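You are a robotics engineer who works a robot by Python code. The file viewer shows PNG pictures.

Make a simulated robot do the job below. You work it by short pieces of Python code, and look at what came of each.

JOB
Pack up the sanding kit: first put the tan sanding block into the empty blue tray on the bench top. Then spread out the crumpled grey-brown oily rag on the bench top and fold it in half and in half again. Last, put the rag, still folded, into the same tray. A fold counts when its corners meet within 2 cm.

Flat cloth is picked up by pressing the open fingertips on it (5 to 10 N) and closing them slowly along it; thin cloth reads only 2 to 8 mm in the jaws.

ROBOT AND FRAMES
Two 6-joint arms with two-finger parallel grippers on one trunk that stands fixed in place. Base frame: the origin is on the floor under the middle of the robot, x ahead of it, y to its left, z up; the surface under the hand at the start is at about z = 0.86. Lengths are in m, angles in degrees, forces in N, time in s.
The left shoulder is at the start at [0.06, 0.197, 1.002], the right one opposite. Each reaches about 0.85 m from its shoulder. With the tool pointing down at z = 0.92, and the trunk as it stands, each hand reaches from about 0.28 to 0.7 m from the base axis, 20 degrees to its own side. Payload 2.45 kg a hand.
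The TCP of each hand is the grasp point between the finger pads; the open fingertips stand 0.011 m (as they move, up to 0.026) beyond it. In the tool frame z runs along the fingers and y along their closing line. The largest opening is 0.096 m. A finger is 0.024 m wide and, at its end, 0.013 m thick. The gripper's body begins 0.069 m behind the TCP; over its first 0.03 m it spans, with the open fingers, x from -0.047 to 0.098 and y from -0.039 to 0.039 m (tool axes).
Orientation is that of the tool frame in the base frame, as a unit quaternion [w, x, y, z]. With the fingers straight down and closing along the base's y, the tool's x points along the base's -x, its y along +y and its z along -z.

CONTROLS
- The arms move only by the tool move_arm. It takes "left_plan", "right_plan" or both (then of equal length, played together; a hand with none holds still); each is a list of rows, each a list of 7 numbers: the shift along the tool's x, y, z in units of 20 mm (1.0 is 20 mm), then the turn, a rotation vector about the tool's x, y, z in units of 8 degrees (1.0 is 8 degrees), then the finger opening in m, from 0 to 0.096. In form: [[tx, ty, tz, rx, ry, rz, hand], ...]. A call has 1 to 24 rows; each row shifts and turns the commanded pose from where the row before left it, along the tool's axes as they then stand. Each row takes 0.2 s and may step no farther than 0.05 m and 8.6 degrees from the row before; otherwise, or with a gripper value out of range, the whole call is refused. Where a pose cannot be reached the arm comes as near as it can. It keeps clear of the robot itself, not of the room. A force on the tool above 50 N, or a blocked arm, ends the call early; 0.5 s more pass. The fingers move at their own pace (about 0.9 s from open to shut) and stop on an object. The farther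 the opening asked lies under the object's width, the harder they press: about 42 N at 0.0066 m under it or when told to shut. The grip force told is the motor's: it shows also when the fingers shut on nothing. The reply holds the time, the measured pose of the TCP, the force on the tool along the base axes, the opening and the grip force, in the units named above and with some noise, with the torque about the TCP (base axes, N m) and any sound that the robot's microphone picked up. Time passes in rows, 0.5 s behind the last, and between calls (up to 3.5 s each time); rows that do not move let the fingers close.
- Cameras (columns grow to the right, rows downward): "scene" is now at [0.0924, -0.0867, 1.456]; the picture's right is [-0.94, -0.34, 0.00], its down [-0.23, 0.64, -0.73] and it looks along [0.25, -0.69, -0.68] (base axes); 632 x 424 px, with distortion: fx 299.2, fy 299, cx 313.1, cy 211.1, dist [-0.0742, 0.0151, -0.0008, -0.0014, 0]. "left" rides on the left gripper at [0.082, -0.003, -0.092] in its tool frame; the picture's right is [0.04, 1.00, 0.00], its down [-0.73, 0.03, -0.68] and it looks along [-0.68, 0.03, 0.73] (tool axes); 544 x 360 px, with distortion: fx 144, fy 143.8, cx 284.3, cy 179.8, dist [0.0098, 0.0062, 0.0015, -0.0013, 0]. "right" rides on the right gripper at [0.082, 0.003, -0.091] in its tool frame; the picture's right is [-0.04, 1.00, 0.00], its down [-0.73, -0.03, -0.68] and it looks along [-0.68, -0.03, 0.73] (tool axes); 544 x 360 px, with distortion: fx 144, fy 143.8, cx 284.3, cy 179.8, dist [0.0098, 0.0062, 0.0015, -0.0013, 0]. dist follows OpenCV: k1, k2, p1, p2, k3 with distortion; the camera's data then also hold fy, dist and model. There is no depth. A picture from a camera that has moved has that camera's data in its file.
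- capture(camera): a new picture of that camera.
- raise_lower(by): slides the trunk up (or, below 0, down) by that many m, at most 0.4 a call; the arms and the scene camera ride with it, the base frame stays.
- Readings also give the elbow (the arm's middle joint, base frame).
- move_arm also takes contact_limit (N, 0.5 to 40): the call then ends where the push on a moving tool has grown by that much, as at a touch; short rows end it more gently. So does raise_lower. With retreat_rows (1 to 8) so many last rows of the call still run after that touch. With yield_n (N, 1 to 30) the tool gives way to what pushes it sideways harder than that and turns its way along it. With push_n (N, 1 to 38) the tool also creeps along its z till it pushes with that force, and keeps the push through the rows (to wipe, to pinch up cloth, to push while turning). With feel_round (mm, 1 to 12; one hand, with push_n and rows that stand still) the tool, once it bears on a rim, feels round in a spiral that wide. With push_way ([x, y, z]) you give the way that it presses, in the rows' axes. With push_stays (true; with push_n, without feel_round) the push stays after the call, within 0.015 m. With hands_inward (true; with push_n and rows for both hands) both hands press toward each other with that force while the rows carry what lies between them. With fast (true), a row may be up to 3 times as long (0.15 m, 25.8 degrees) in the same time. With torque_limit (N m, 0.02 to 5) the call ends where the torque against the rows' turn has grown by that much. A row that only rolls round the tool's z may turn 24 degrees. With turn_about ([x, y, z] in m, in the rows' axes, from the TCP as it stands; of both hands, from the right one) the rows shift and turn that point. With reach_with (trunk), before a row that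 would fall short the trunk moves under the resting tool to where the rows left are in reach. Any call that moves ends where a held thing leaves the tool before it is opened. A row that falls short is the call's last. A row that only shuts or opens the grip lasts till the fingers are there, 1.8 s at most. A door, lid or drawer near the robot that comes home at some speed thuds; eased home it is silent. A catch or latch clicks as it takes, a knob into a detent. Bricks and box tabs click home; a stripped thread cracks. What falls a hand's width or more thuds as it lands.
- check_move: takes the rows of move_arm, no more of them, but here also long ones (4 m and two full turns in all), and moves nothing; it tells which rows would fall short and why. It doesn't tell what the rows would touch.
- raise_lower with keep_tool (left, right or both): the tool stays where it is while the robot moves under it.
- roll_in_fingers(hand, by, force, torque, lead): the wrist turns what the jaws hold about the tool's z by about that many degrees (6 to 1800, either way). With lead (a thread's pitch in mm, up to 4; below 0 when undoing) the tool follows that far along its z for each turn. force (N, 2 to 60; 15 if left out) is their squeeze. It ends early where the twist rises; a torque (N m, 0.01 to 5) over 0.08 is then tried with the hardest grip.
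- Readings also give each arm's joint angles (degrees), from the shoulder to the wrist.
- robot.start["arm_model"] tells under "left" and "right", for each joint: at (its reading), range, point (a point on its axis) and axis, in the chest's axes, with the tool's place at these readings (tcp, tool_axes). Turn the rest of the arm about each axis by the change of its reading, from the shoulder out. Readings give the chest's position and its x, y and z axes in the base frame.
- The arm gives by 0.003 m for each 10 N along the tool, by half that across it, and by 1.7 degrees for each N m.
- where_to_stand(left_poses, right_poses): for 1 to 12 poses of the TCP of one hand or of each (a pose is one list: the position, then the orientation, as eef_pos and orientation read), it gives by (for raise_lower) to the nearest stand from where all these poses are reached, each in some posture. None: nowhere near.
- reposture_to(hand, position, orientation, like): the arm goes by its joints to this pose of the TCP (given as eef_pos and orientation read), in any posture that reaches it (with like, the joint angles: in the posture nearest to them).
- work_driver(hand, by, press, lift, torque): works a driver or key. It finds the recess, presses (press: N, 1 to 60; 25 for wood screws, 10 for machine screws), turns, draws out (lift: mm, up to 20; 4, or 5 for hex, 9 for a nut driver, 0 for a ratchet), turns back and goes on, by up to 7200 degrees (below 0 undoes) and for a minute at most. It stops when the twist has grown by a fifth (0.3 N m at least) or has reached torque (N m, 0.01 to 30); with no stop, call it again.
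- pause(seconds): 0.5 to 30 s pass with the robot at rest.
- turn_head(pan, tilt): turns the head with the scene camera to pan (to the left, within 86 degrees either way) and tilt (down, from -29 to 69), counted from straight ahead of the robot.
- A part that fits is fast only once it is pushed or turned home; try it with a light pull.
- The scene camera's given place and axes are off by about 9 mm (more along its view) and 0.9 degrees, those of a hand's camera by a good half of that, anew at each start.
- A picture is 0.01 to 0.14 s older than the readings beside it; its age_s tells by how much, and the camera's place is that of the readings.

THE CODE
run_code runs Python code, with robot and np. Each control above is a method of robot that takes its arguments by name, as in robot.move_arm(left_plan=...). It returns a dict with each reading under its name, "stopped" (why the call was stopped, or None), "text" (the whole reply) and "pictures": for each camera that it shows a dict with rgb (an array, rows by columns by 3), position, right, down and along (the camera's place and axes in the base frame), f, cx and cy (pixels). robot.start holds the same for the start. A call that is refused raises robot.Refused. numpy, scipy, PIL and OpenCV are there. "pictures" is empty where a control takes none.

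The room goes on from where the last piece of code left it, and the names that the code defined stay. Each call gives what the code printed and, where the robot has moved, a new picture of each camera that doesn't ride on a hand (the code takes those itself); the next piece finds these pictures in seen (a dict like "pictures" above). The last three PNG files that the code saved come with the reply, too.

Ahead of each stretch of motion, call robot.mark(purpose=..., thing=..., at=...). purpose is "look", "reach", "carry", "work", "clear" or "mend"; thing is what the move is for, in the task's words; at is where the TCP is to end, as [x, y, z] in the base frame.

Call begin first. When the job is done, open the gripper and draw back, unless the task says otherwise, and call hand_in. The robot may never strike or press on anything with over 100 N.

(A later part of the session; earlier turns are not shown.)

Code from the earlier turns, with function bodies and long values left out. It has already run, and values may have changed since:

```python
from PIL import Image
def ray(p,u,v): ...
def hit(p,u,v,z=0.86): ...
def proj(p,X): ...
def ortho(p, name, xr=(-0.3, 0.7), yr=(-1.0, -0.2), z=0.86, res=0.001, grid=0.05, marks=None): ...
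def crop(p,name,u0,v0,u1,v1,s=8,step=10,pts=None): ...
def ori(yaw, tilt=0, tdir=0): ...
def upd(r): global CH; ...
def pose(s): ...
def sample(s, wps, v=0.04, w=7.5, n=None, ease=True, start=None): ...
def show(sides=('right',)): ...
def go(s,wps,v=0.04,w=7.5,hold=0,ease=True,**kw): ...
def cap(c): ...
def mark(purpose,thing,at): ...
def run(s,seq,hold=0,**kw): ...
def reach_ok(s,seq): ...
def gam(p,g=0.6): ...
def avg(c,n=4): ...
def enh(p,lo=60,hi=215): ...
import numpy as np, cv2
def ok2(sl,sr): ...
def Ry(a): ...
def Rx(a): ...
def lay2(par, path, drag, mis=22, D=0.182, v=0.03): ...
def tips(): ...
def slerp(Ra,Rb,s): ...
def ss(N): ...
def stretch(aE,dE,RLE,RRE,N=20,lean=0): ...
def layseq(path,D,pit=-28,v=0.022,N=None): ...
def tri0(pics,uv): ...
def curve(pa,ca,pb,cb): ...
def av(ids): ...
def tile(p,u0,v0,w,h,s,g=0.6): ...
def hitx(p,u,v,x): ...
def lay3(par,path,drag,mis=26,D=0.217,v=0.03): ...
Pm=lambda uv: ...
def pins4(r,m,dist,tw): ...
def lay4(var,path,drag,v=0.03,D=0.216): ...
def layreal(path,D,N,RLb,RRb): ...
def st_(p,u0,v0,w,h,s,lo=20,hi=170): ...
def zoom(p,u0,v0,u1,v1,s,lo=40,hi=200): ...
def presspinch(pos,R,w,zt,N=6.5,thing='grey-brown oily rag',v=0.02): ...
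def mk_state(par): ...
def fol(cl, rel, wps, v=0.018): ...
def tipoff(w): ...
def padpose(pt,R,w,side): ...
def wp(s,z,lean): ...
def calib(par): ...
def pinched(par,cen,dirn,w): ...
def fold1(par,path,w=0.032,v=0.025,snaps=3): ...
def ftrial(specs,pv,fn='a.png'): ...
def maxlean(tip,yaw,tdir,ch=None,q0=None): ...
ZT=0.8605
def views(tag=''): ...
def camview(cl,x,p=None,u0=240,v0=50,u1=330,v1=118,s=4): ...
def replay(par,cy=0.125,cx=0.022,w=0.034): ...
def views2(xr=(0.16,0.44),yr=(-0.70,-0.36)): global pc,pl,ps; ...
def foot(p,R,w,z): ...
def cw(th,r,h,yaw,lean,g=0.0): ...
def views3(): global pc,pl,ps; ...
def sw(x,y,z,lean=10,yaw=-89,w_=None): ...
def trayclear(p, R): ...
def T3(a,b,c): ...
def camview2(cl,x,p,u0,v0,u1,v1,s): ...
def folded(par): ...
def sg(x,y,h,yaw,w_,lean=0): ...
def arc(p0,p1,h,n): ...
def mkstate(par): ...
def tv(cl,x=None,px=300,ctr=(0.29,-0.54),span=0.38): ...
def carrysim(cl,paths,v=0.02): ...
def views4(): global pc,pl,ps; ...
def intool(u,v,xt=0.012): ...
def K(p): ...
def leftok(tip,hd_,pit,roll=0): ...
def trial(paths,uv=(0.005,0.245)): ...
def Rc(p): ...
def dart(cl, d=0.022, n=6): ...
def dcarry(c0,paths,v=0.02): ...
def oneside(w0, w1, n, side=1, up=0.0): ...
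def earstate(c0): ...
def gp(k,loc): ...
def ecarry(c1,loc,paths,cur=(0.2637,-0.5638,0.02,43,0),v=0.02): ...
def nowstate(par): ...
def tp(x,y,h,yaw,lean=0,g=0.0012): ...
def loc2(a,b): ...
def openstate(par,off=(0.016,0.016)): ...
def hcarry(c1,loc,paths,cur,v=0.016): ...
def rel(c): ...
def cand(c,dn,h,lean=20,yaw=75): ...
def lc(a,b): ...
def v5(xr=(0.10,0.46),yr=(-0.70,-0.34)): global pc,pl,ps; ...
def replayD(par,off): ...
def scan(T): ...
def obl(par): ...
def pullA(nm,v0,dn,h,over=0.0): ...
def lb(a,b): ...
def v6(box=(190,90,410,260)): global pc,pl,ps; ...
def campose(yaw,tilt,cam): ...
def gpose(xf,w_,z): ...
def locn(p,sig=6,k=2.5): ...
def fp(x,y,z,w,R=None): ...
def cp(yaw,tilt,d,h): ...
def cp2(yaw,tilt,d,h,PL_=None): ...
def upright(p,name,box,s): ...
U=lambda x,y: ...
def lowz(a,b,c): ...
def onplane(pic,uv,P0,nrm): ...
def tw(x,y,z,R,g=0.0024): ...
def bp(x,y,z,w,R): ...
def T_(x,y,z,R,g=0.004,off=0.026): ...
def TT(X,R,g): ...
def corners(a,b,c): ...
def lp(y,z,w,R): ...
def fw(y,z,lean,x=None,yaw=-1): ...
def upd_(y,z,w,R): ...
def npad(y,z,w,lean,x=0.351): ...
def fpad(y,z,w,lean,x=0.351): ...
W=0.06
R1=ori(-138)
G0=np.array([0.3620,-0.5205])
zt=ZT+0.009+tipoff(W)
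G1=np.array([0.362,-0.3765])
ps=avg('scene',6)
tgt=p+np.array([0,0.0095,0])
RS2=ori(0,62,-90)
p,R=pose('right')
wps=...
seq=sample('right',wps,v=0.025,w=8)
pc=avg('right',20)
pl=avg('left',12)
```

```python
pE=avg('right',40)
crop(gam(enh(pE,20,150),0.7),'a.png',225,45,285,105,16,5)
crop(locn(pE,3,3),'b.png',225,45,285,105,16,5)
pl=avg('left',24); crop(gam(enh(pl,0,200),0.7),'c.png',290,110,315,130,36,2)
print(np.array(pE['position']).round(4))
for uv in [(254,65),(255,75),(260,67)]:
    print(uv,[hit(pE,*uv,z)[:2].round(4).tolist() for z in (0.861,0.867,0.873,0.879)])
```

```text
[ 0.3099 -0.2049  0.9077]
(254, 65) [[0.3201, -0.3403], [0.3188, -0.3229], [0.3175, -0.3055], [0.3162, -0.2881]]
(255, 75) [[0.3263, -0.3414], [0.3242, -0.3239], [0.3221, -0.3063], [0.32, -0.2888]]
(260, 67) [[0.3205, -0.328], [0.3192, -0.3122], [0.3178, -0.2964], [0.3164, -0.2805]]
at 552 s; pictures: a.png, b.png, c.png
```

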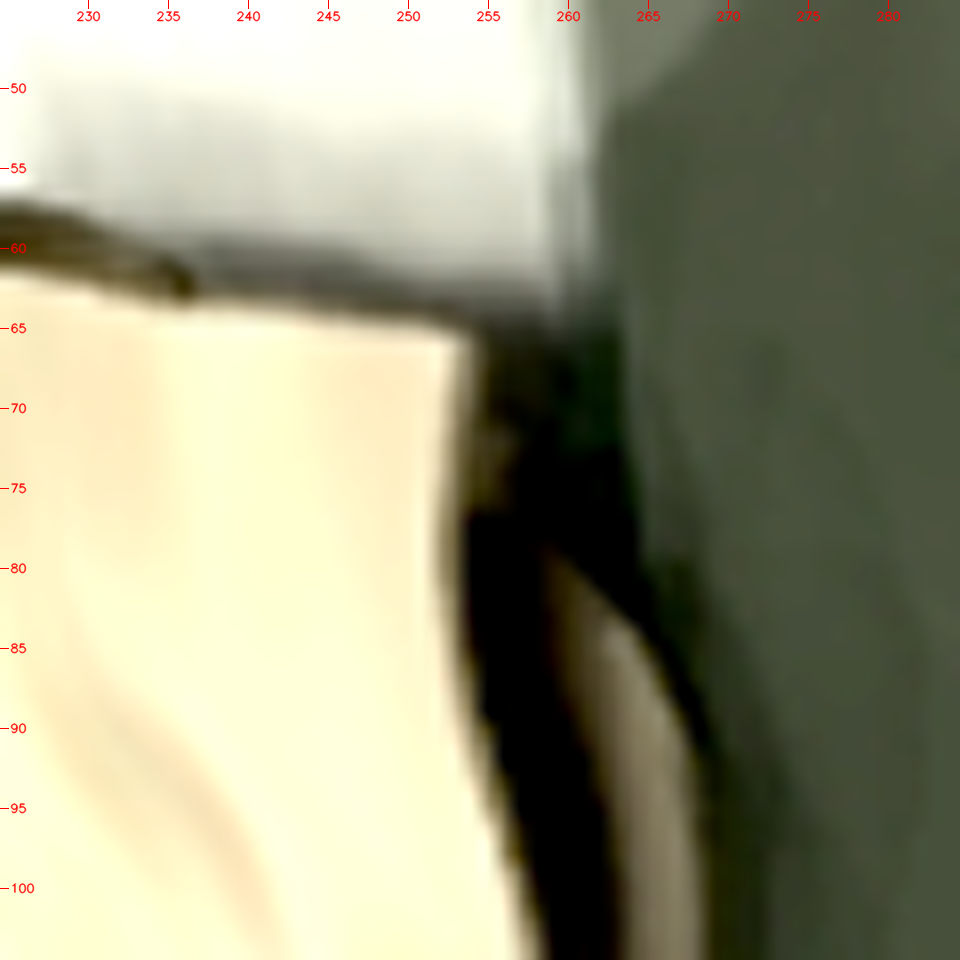

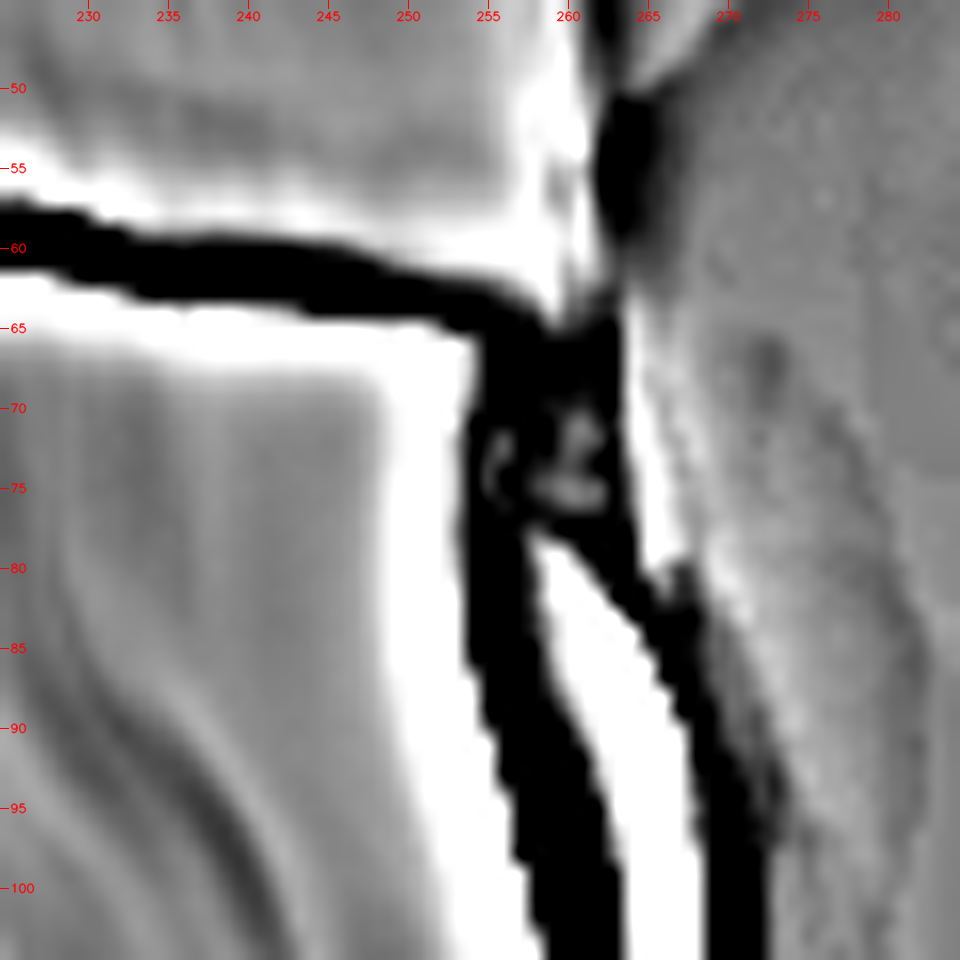

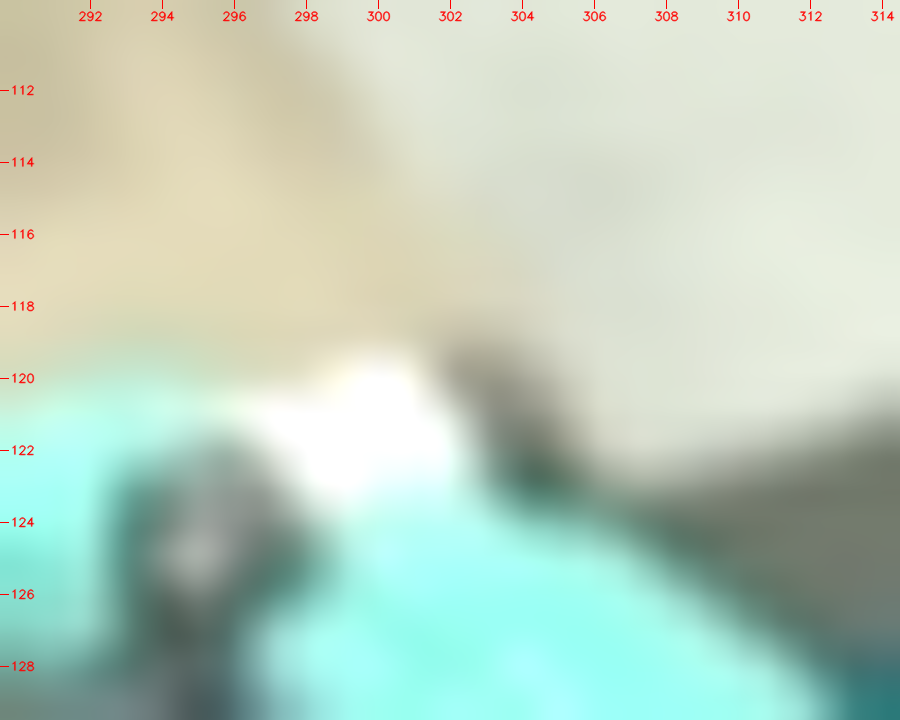

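```python
RS3=ori(0,74,-90)
wps=[lp(-0.312,0.842,0.046,ori(0,70,-90)),lp(-0.3255,0.847,0.044,RS3),lp(-0.3275,0.859,0.040,RS3)]
s1=sample('right',wps,v=0.01,w=5)
s2=[lp(-0.3285,0.864,0.038,RS3),lp(-0.330,0.869,0.036,RS3),lp(-0.333,0.874,0.034,RS3),lp(-0.337,0.878,0.032,RS3),lp(-0.341,0.8805,0.030,RS3)]
mark('mend','grey-brown oily rag',s2[-1][0])
if reach_ok('right',s1+s2): run('right',s1+s2)
pc=avg('right',16); pl=avg('left',12)
crop(gam(pc,0.6),'a.png',210,40,330,205,6,10)
crop(gam(enh(pl,0,200),0.7),'b.png',245,90,320,150,13,10)
```

```text
right p [ 0.3798 -0.3229  0.901 ] z [-0.01 -0.96 -0.28] y [ 0.    0.28 -0.96] F [0.2, 0.9, -0.5] w 0.0296 gf 0.0 q [-12.2, 44.5, 0.0, 129.0, -78.0, 95.1, 83.8]
t 554.8 stopped None chest z 1.0012 ["right joints allow a turn about the tool's z of: [80.0, -250.0]"]
at 555 s; pictures: scene, a.png, b.png
```

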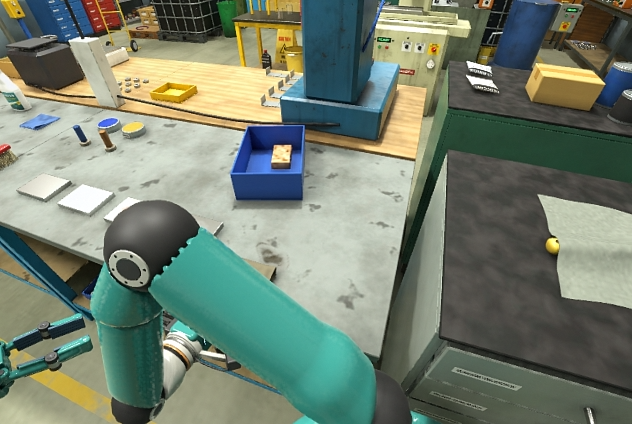

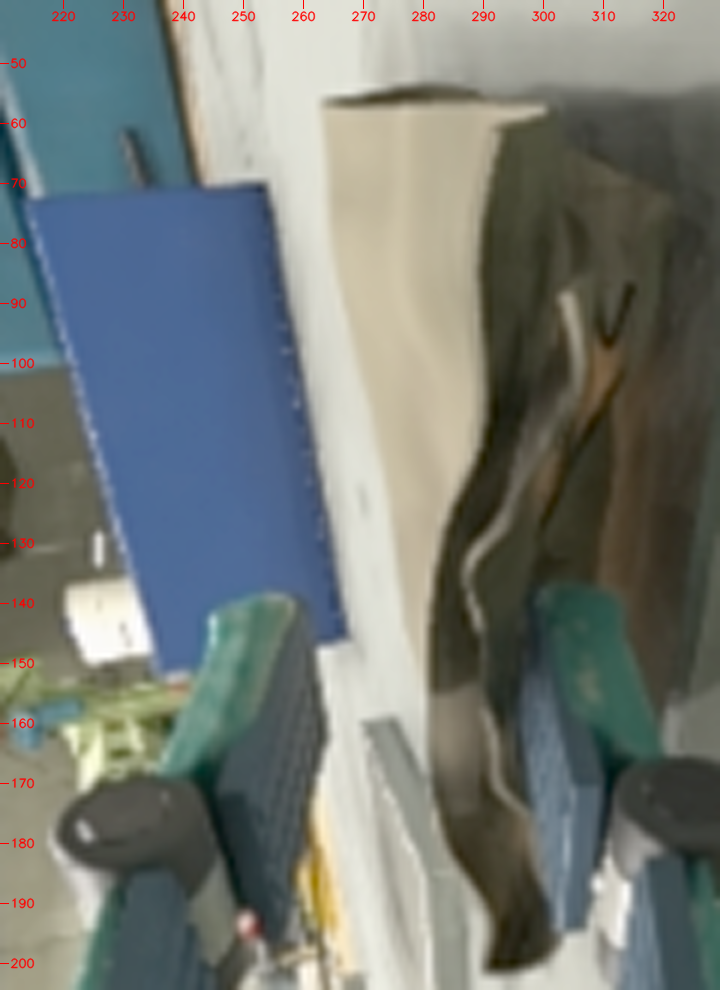

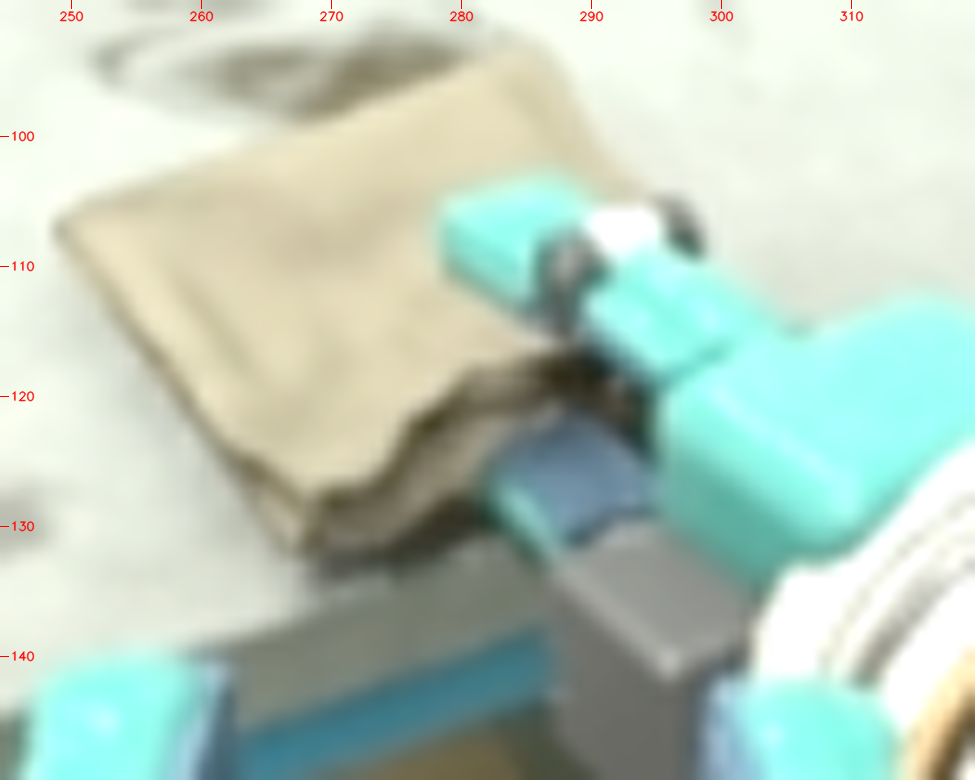

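```python
import inspect
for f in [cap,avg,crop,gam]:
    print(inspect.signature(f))
pc=avg('right',4); ps=avg('scene',4); pl=avg('left',4)
show(('right','left'))
Image.fromarray(np.asarray(pc['rgb']).astype(np.uint8)).resize((1088,720),Image.BICUBIC).save('a.png')
u=proj(ps,[0.378,-0.36,0.87])[0]; print(u)
crop(ps,'b.png',int(u[0]-70),int(u[1]-60),int(u[0]+70),int(u[1]+50),7,10)
crop(gam(pl),'c.png',225,70,345,170,8,10)
```

```text
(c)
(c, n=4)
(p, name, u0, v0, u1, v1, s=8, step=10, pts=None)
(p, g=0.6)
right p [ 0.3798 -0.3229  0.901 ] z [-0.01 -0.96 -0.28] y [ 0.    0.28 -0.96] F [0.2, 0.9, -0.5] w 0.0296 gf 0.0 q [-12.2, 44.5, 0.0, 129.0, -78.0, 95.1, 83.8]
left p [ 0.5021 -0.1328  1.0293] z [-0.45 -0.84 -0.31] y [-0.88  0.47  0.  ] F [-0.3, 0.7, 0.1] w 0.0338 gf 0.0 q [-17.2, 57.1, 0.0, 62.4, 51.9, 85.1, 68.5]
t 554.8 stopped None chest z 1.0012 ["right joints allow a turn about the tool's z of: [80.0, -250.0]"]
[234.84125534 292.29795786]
at 555 s; pictures: a.png, b.png, c.png
```

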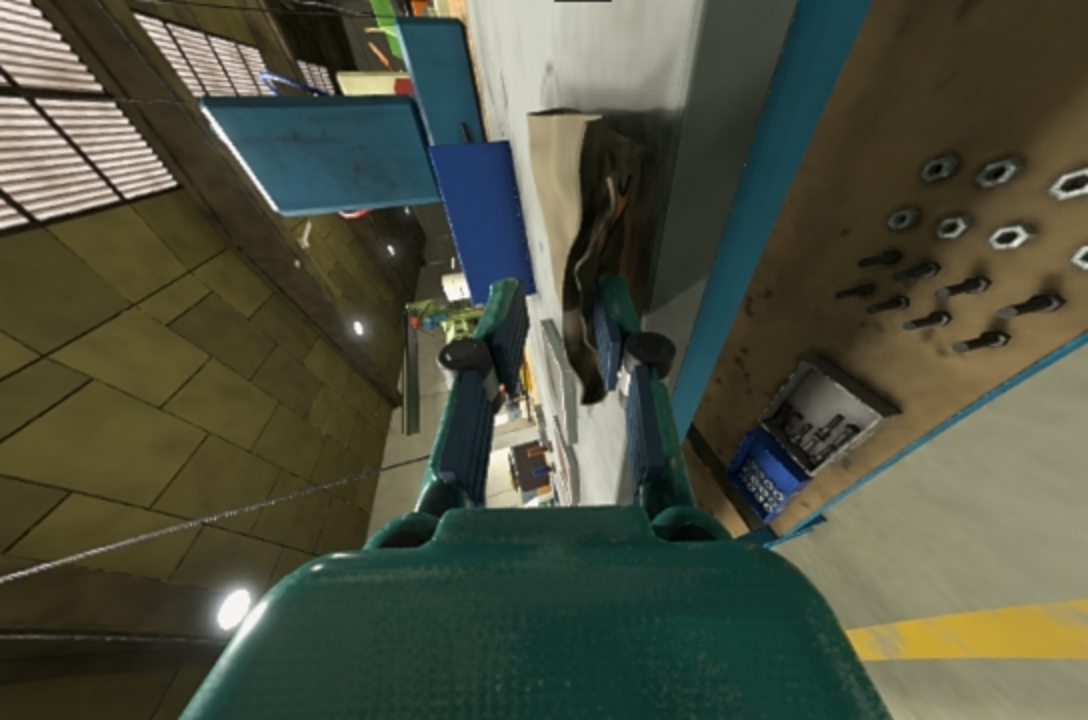

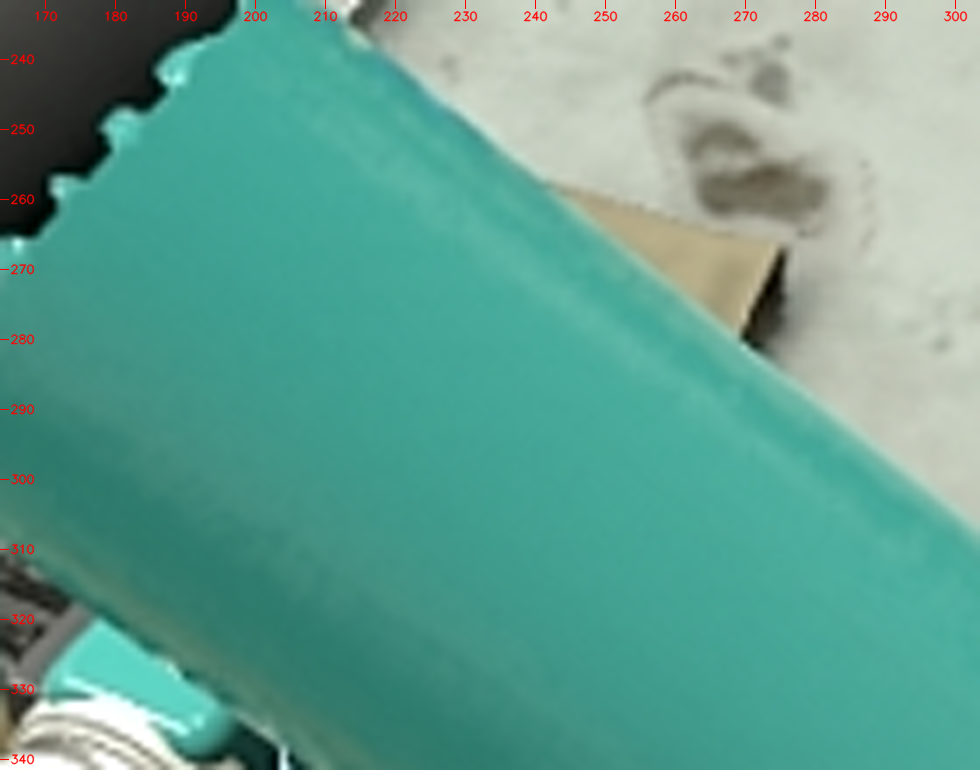

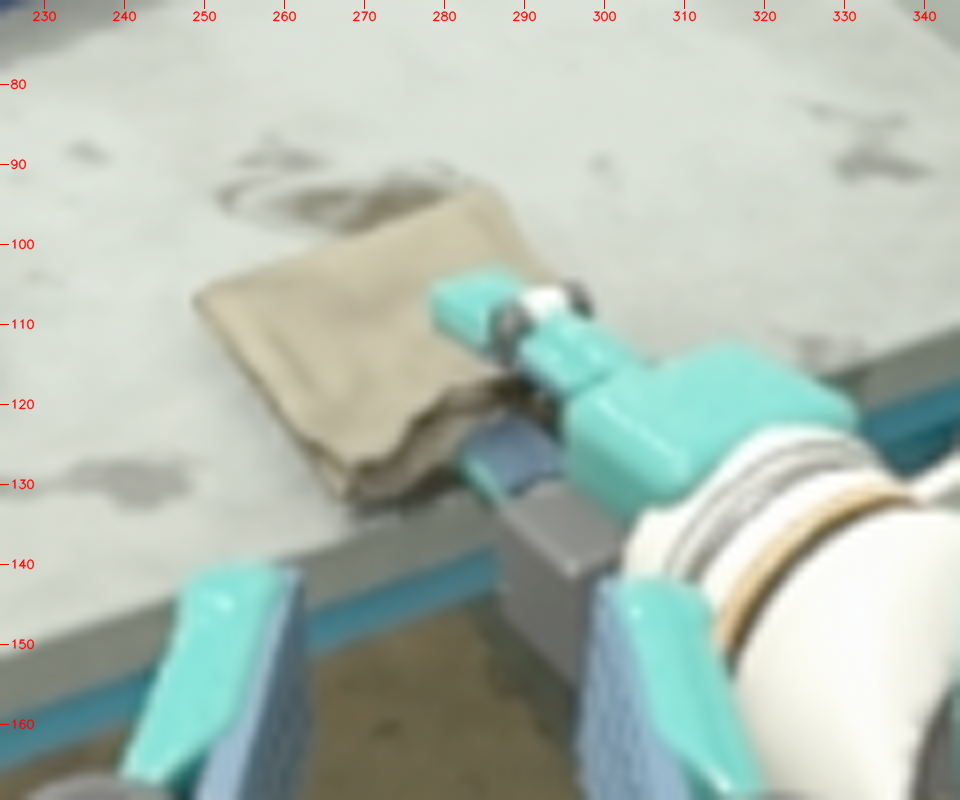

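```python
pc=avg('right',10); pl=avg('left',10)
p,R=pose('right')
w=0.0296
pts=[]
for d in (0,0.005,0.010,0.015,0.02):
    for sx in (-1,1):
        pts.append(p+R@np.array([sx*0.012,w/2,tipoff(w)-d]))
print(np.round(pts,4))
print(proj(pc,pts).round(1)); print(proj(pl,pts).round(1))
crop(gam(pc,0.5),'a.png',255,45,345,215,6,10)
crop(gam(pc,0.45),'b.png',275,110,330,205,10,5)
crop(enh(pl,30,215),'c.png',260,105,305,140,22,5)
```

```text
[[ 0.3917 -0.3425  0.8798]
 [ 0.3677 -0.3423  0.8798]
 [ 0.3918 -0.3377  0.8813]
 [ 0.3678 -0.3375  0.8812]
 [ 0.3918 -0.3329  0.8827]
 [ 0.3678 -0.3327  0.8826]
 [ 0.3918 -0.3281  0.8841]
 [ 0.3678 -0.328   0.884 ]
 [ 0.3918 -0.3233  0.8855]
 [ 0.3678 -0.3232  0.8855]]
[[296.6 161.4]
 [297.3 137.3]
 [297.  164.6]
 [297.7 140.2]
 [297.4 168. ]
 [298.2 143.3]
 [297.8 171.7]
 [298.7 146.6]
 [298.3 175.5]
 [299.3 150.1]]
[[280.8 122.5]
 [289.1 119.9]
 [281.7 123.2]
 [290.1 120.6]
 [282.6 123.9]
 [291.  121.3]
 [283.5 124.7]
 [292.  122. ]
 [284.4 125.4]
 [292.9 122.7]]
at 555 s; pictures: a.png, b.png, c.png
```

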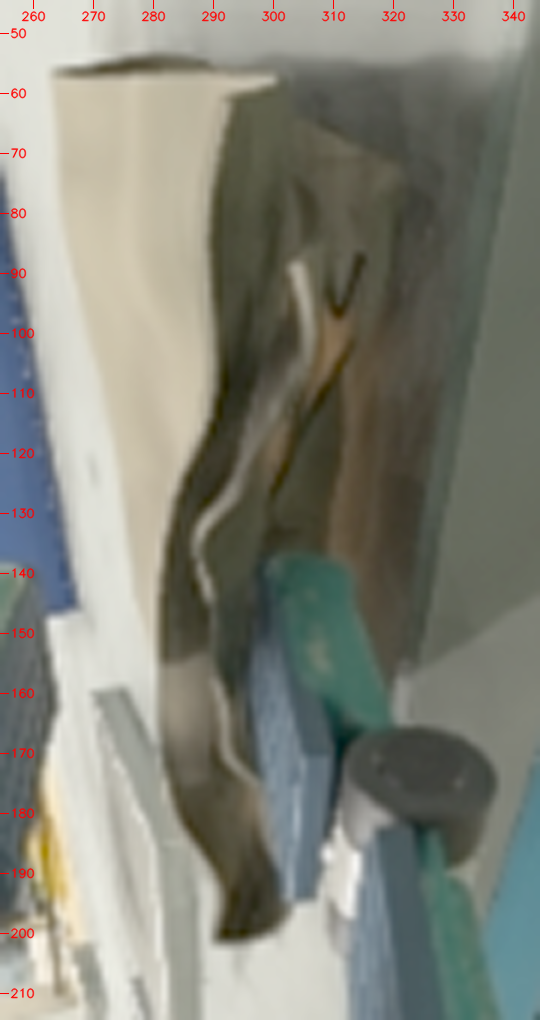

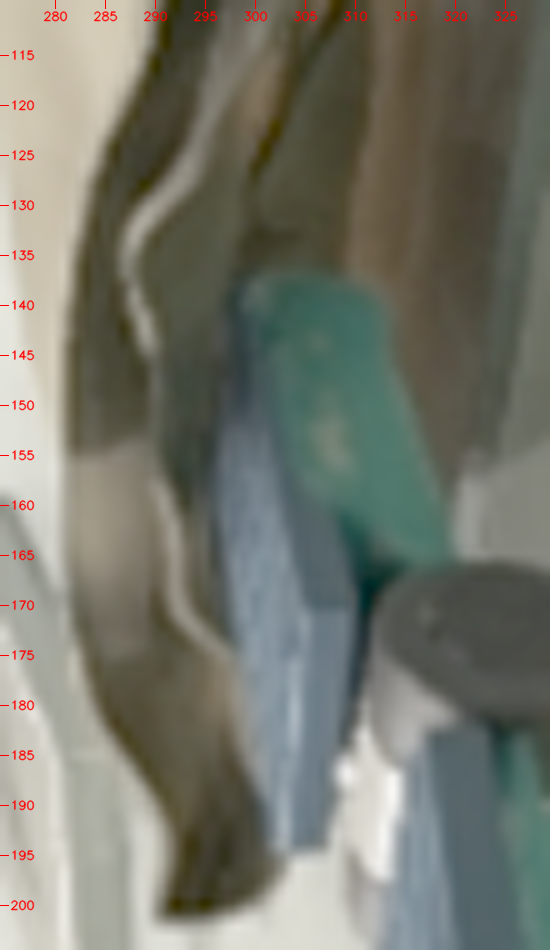

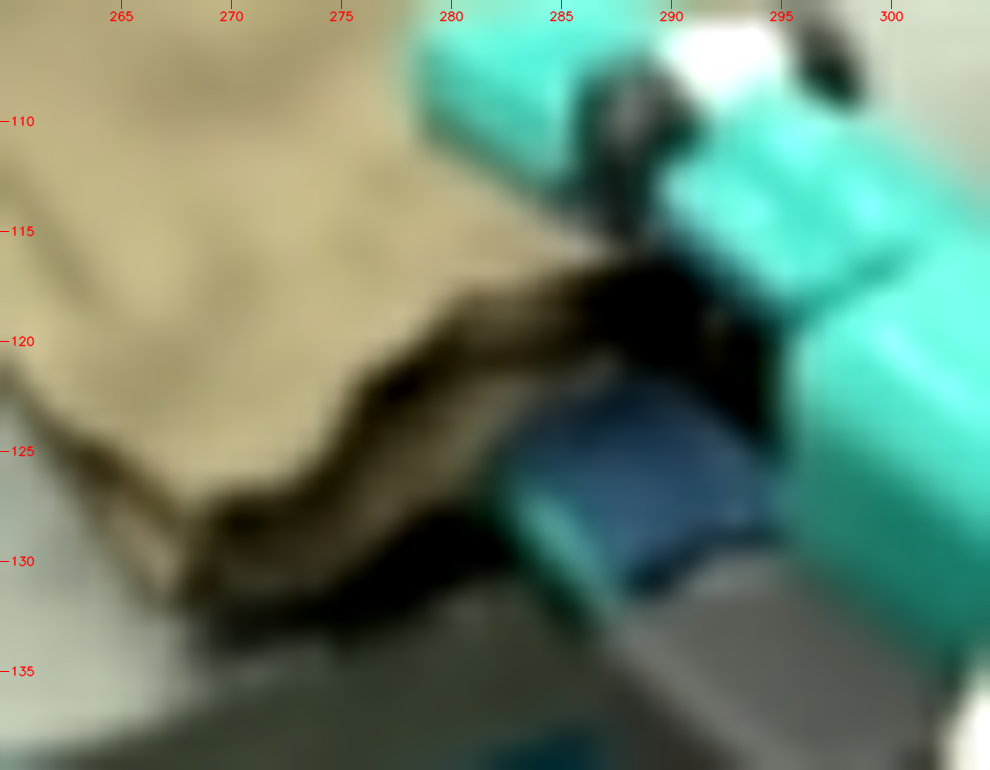

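```python
print(pc['position'],pl['position'])
innerL=np.array([(270,132.3),(274,131),(277,128),(280,125),(282,123),(285,121.5),(287,120.7),(290,119.5)])
outerL=np.array([(268,127),(272,126.5),(274,125),(276,121.5),(278,120),(280,118),(284,117),(288,116)])
def curve_tri(uvR,curveL):
    o=np.array(pc['position']); d=ray(pc,*uvR)
    ts=np.linspace(0.07,0.2,400); X=o+ts[:,None]*d/np.linalg.norm(d); uv=proj(pl,X)
    t=np.linspace(0,len(curveL)-1,300); c=np.stack([np.interp(t,np.arange(len(curveL)),curveL[:,k]) for k in (0,1)],1)
    D=np.linalg.norm(uv[:,None]-c[None],axis=2); i,j=np.unravel_index(D.argmin(),D.shape)
    return X[i].round(4),D.min().round(2),c[j].round(1)
for uv in [(287,135),(289.5,145),(290,155),(292,165),(294,172),(297,177)]:
    print('in',uv,curve_tri(uv,innerL))
for uv in [(282,135),(281,145),(281,155),(281,165),(282,175),(287,186),(291,195),(290,201)]:
    print('out',uv,curve_tri(uv,outerL))
# calibration check: pad's rear corners
for d in (0.037,0.04):
  for sx in (-1,1):
    X=p+R@np.array([sx*0.011,w/2,tipoff(w)-d]); print(d,sx,proj(pc,X).round(1),proj(pl,X).round(1))
```

```text
[ 0.31402518 -0.23922787  0.91981558] [ 0.53568589 -0.07327823  1.12811065]
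in (287, 135) (array([ 0.3643, -0.3423,  0.8885]), np.float64(2.93), array([290. , 119.5]))
in (289.5, 145) (array([ 0.3694, -0.3354,  0.8888]), np.float64(0.77), array([290. , 119.5]))
in (290, 155) (array([ 0.376 , -0.3316,  0.8897]), np.float64(0.02), array([288.5, 120.1]))
in (292, 165) (array([ 0.3868, -0.3324,  0.8878]), np.float64(0.04), array([284.5, 121.7]))
in (294, 172) (array([ 0.3948, -0.3322,  0.8861]), np.float64(0.02), array([281.7, 123.3]))
in (297, 177) (array([ 0.4003, -0.3309,  0.8836]), np.float64(0.05), array([279.9, 125.1]))
out (282, 135) (array([ 0.367 , -0.3495,  0.8907]), np.float64(1.56), array([288., 116.]))
out (281, 145) (array([ 0.3718, -0.3421,  0.8939]), np.float64(0.41), array([288., 116.]))
out (281, 155) (array([ 0.38  , -0.3401,  0.8949]), np.float64(0.05), array([285.7, 116.6]))
out (281, 165) (array([ 0.3906, -0.3405,  0.8954]), np.float64(0.03), array([281.7, 117.6]))
out (282, 175) (array([ 0.3999, -0.3377,  0.8958]), np.float64(0.03), array([278.8, 119.2]))
out (287, 186) (array([ 0.4115, -0.3337,  0.8926]), np.float64(0.04), array([275.3, 122.7]))
out (291, 195) (array([ 0.4201, -0.3288,  0.8902]), np.float64(0.02), array([272.9, 125.8]))
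out (290, 201) (array([ 0.4242, -0.3252,  0.8925]), np.float64(0.02), array([272. , 126.5]))
0.037 -1 [[300.2 189.6]] [[288. 128.]]
0.037 1 [[301.5 165.6]] [[296.1 125.3]]
0.04 -1 [[300.5 192.6]] [[288.6 128.5]]
0.04 1 [[302.  168.5]] [[296.7 125.8]]
at 555 s; pictures: none, as the robot has not moved
```

```python
p,R=pose('right')
tgt=p+np.array([0,-0.011,0.0015])
mark('reach','grey-brown oily rag',tgt)
seq=[(p+(tgt-p)*0.7,RS3,0.030),(tgt,RS3,0.030)]
r=run('right',seq)
pc=avg('right',8); pl=avg('left',8); ps=avg('scene',4)
crop(gam(pc,0.5),'a.png',255,45,345,225,6,10)
crop(gam(pc,0.45),'b.png',275,120,330,220,10,5)
crop(enh(pl,30,215),'c.png',245,90,305,140,16,5)
```

```text
right p [ 0.379  -0.3337  0.9025] z [ 0.   -0.96 -0.27] y [ 0.    0.27 -0.96] F [-0.1, -0.1, 0.1] w 0.0296 gf 0.0 q [-10.7, 43.6, 0.0, 130.0, -80.0, 95.4, 83.8]
t 555.7 stopped None chest z 1.0012 ["right joints allow a turn about the tool's z of: [80.0, -250.0]"]
at 556 s; pictures: scene, a.png, b.png, c.png
```

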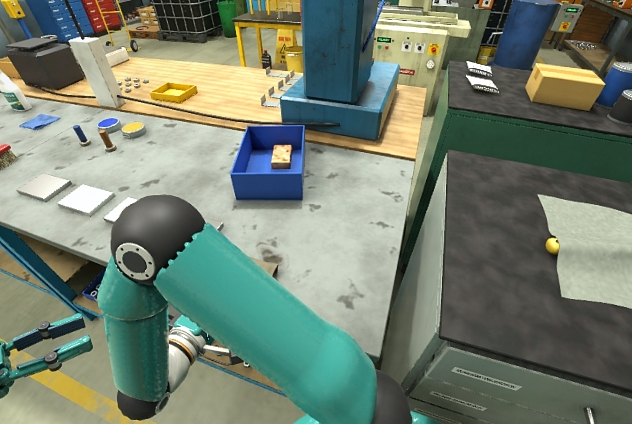

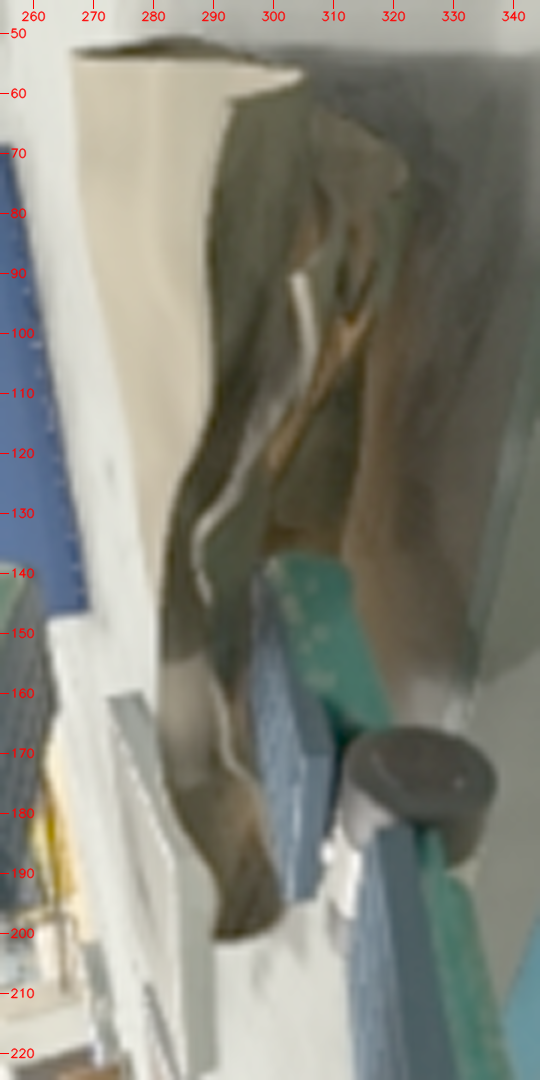

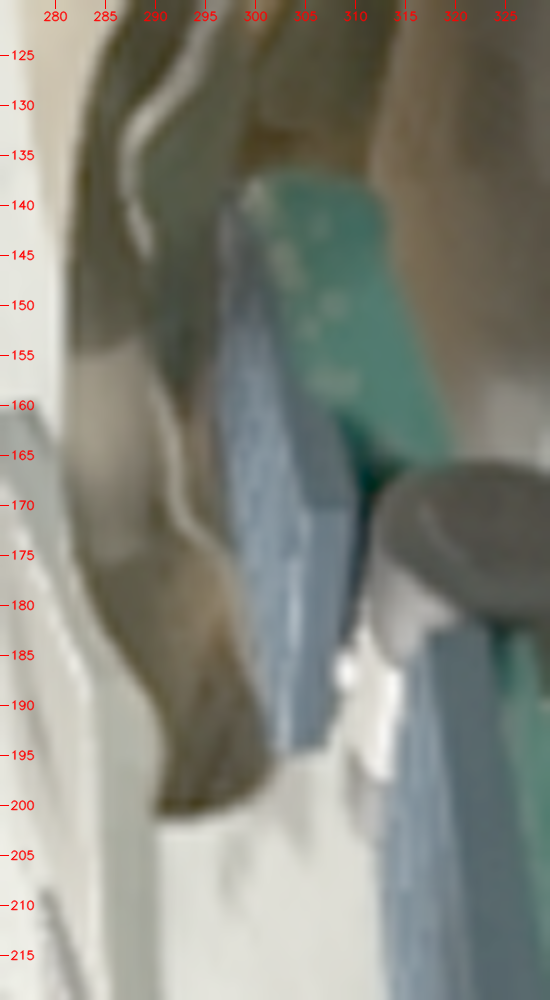

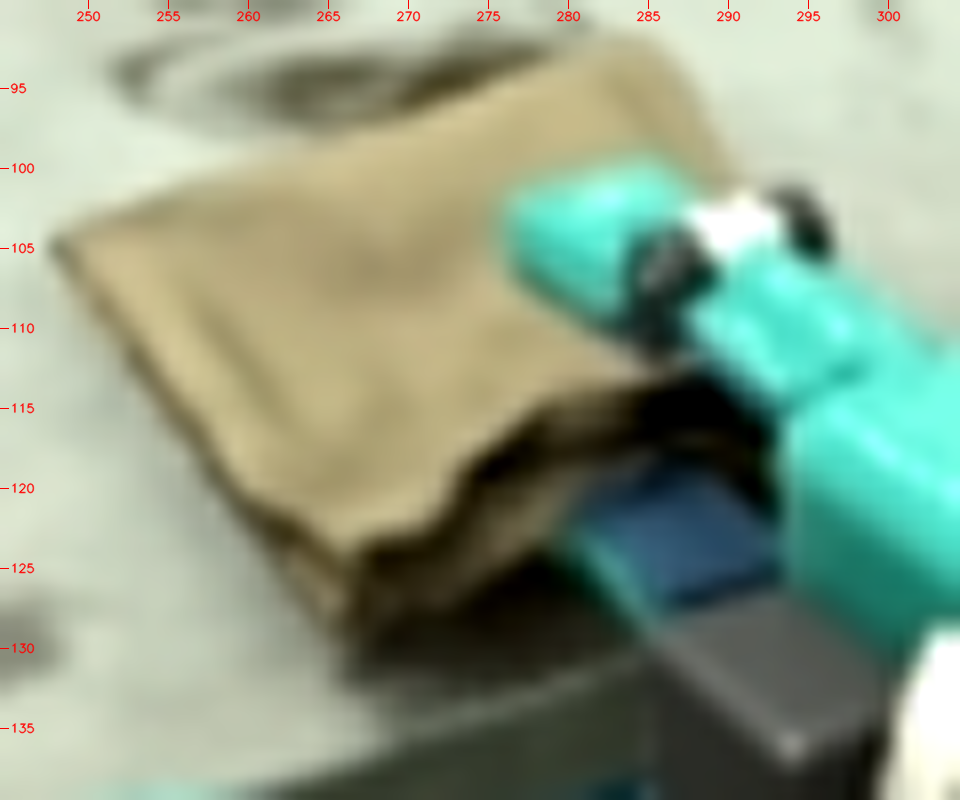

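```python
p,R=pose('right')
tipL=p+R[:,1]*0.0296/2+R[:,2]*tipoff(0.0296); print(tipL)
XS=0.379
def eff(pt_eff,R,w): return (padpose(np.array(pt_eff)+R[:,2]*0.0027,R,w,1),R,w)
E0=tipL-R[:,2]*0.0027; E0[0]=XS; print(E0)
seq=[]
for lean,w in zip(np.linspace(74,48,5)[1:],(0.030,0.0265,0.023,0.0195)):
    Rn=ori(0,lean,-90); seq.append(eff(E0+np.array([0,0,0.0005]),Rn,w))
for s_ in seq: print(s_[0].round(4),round(lowz(*s_),4))
if reach_ok('right',seq):
    mark('reach','grey-brown oily rag',seq[-1][0])
    r=run('right',seq)
pc=avg('right',8); pl=avg('left',8); ps=avg('scene',4)
crop(gam(pc,0.5),'a.png',245,45,365,225,6,10)
crop(gam(pc,0.45),'b.png',265,120,330,220,10,5)
crop(enh(pl,30,215),'c.png',245,90,305,140,16,5)
```

```text
[ 0.37912066 -0.35342106  0.88151703]
[ 0.379      -0.35082371  0.88225434]
[ 0.379  -0.3363  0.905 ] 0.8697
[ 0.379  -0.3378  0.9051] 0.8701
[ 0.379  -0.3392  0.9052] 0.8706
[ 0.379  -0.3405  0.9052] 0.8713
right p [ 0.3793 -0.3405  0.9058] z [-0.   -0.75 -0.66] y [-0.    0.66 -0.75] F [-0.1, 0.0, 0.2] w 0.0194 gf 0.1 q [-7.1, 25.2, 0.0, 131.1, -74.6, 73.1, 65.2]
t 557.0 stopped None chest z 1.0012 ["right joints allow a turn about the tool's z of: [100.0, -230.0]"]
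at 557 s; pictures: scene, a.png, b.png, c.png
```

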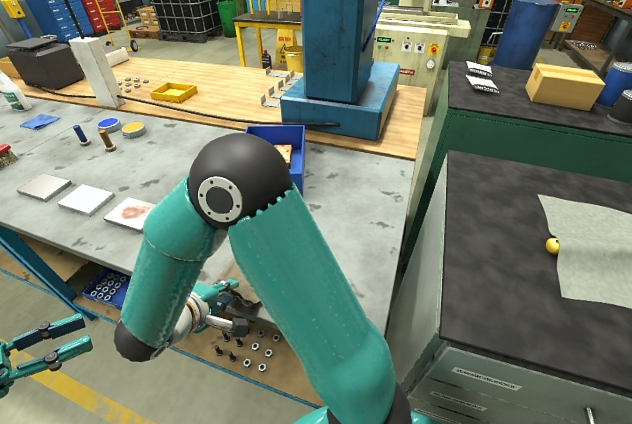

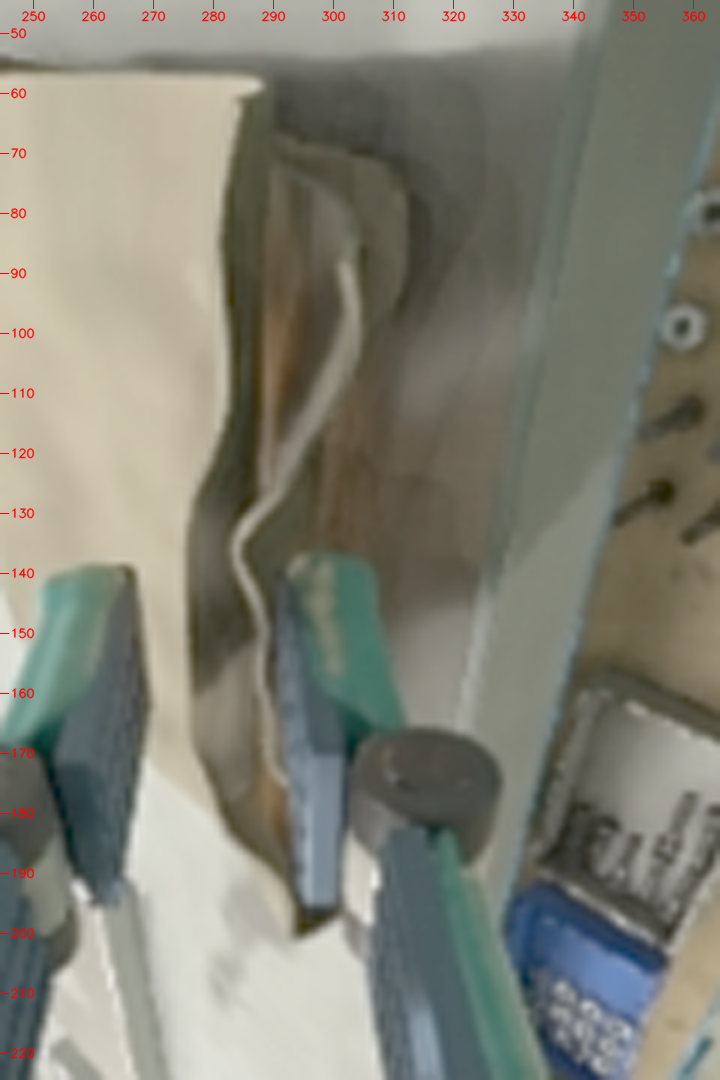

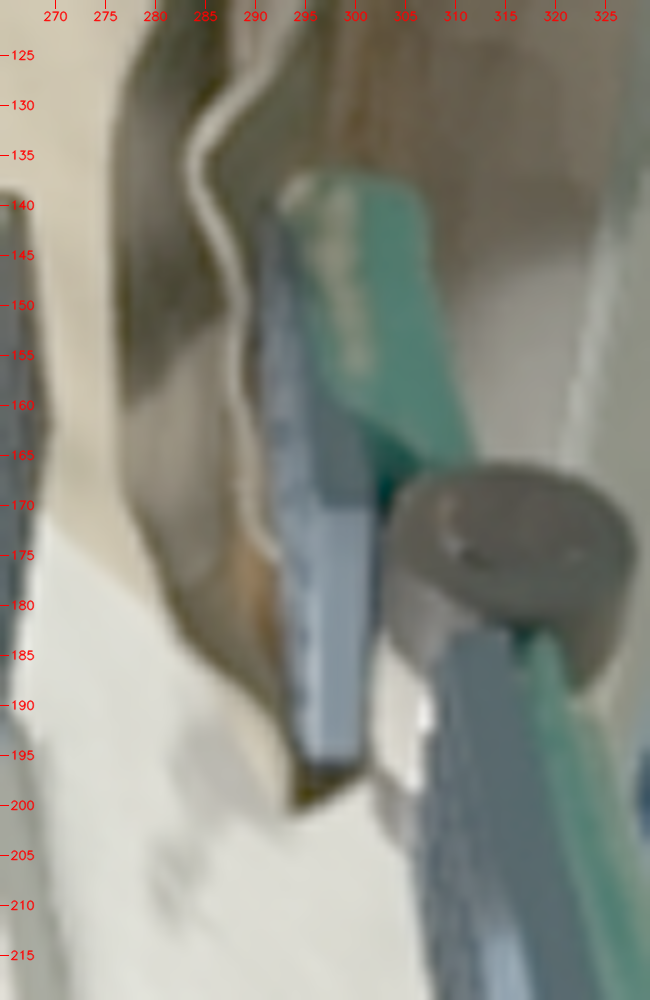

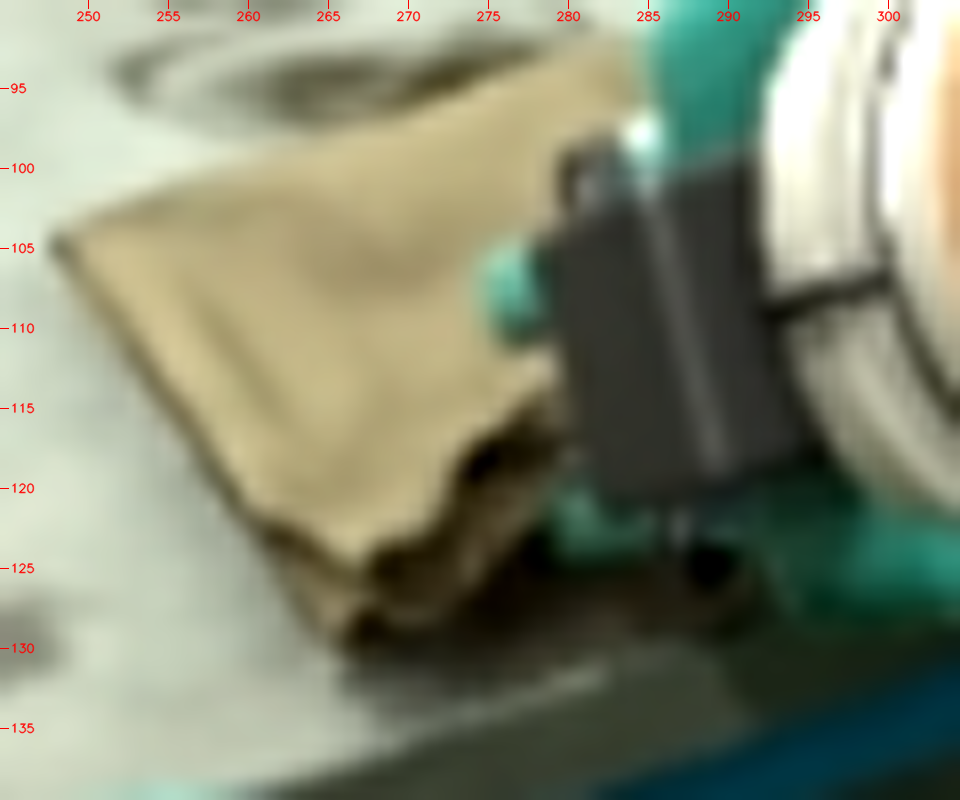

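```python
R48=ori(0,48,-90)
seq=[eff(E0+np.array([0,0,0.0005])+R48[:,2]*d,R48,w) for w,d in zip((0.0151,0.0107,0.0062,0.0018),(0.0003,0.0006,0.001,0.001))]
mark('reach','grey-brown oily rag',seq[-1][0])
r=run('right',seq,hold=2)
pc=avg('right',8); pl=avg('left',8); ps=avg('scene',4)
crop(gam(pc,0.5),'a.png',225,45,345,225,6,10)
crop(gam(pc,0.45),'b.png',255,120,320,220,10,5)
crop(enh(pl,30,215),'c.png',245,90,305,140,16,5)
```

```text
right p [ 0.3784 -0.3345  0.8991] z [ 0.   -0.74 -0.67] y [ 0.    0.67 -0.74] F [1.2, 0.8, -0.2] w 0.0022 gf 42.1 q [-7.4, 26.2, 0.0, 131.5, -74.6, 72.3, 66.7]
t 558.3 stopped None chest z 1.0012 ["right joints allow a turn about the tool's z of: [100.0, -240.0]"]
at 558 s; pictures: scene, a.png, b.png, c.png
```

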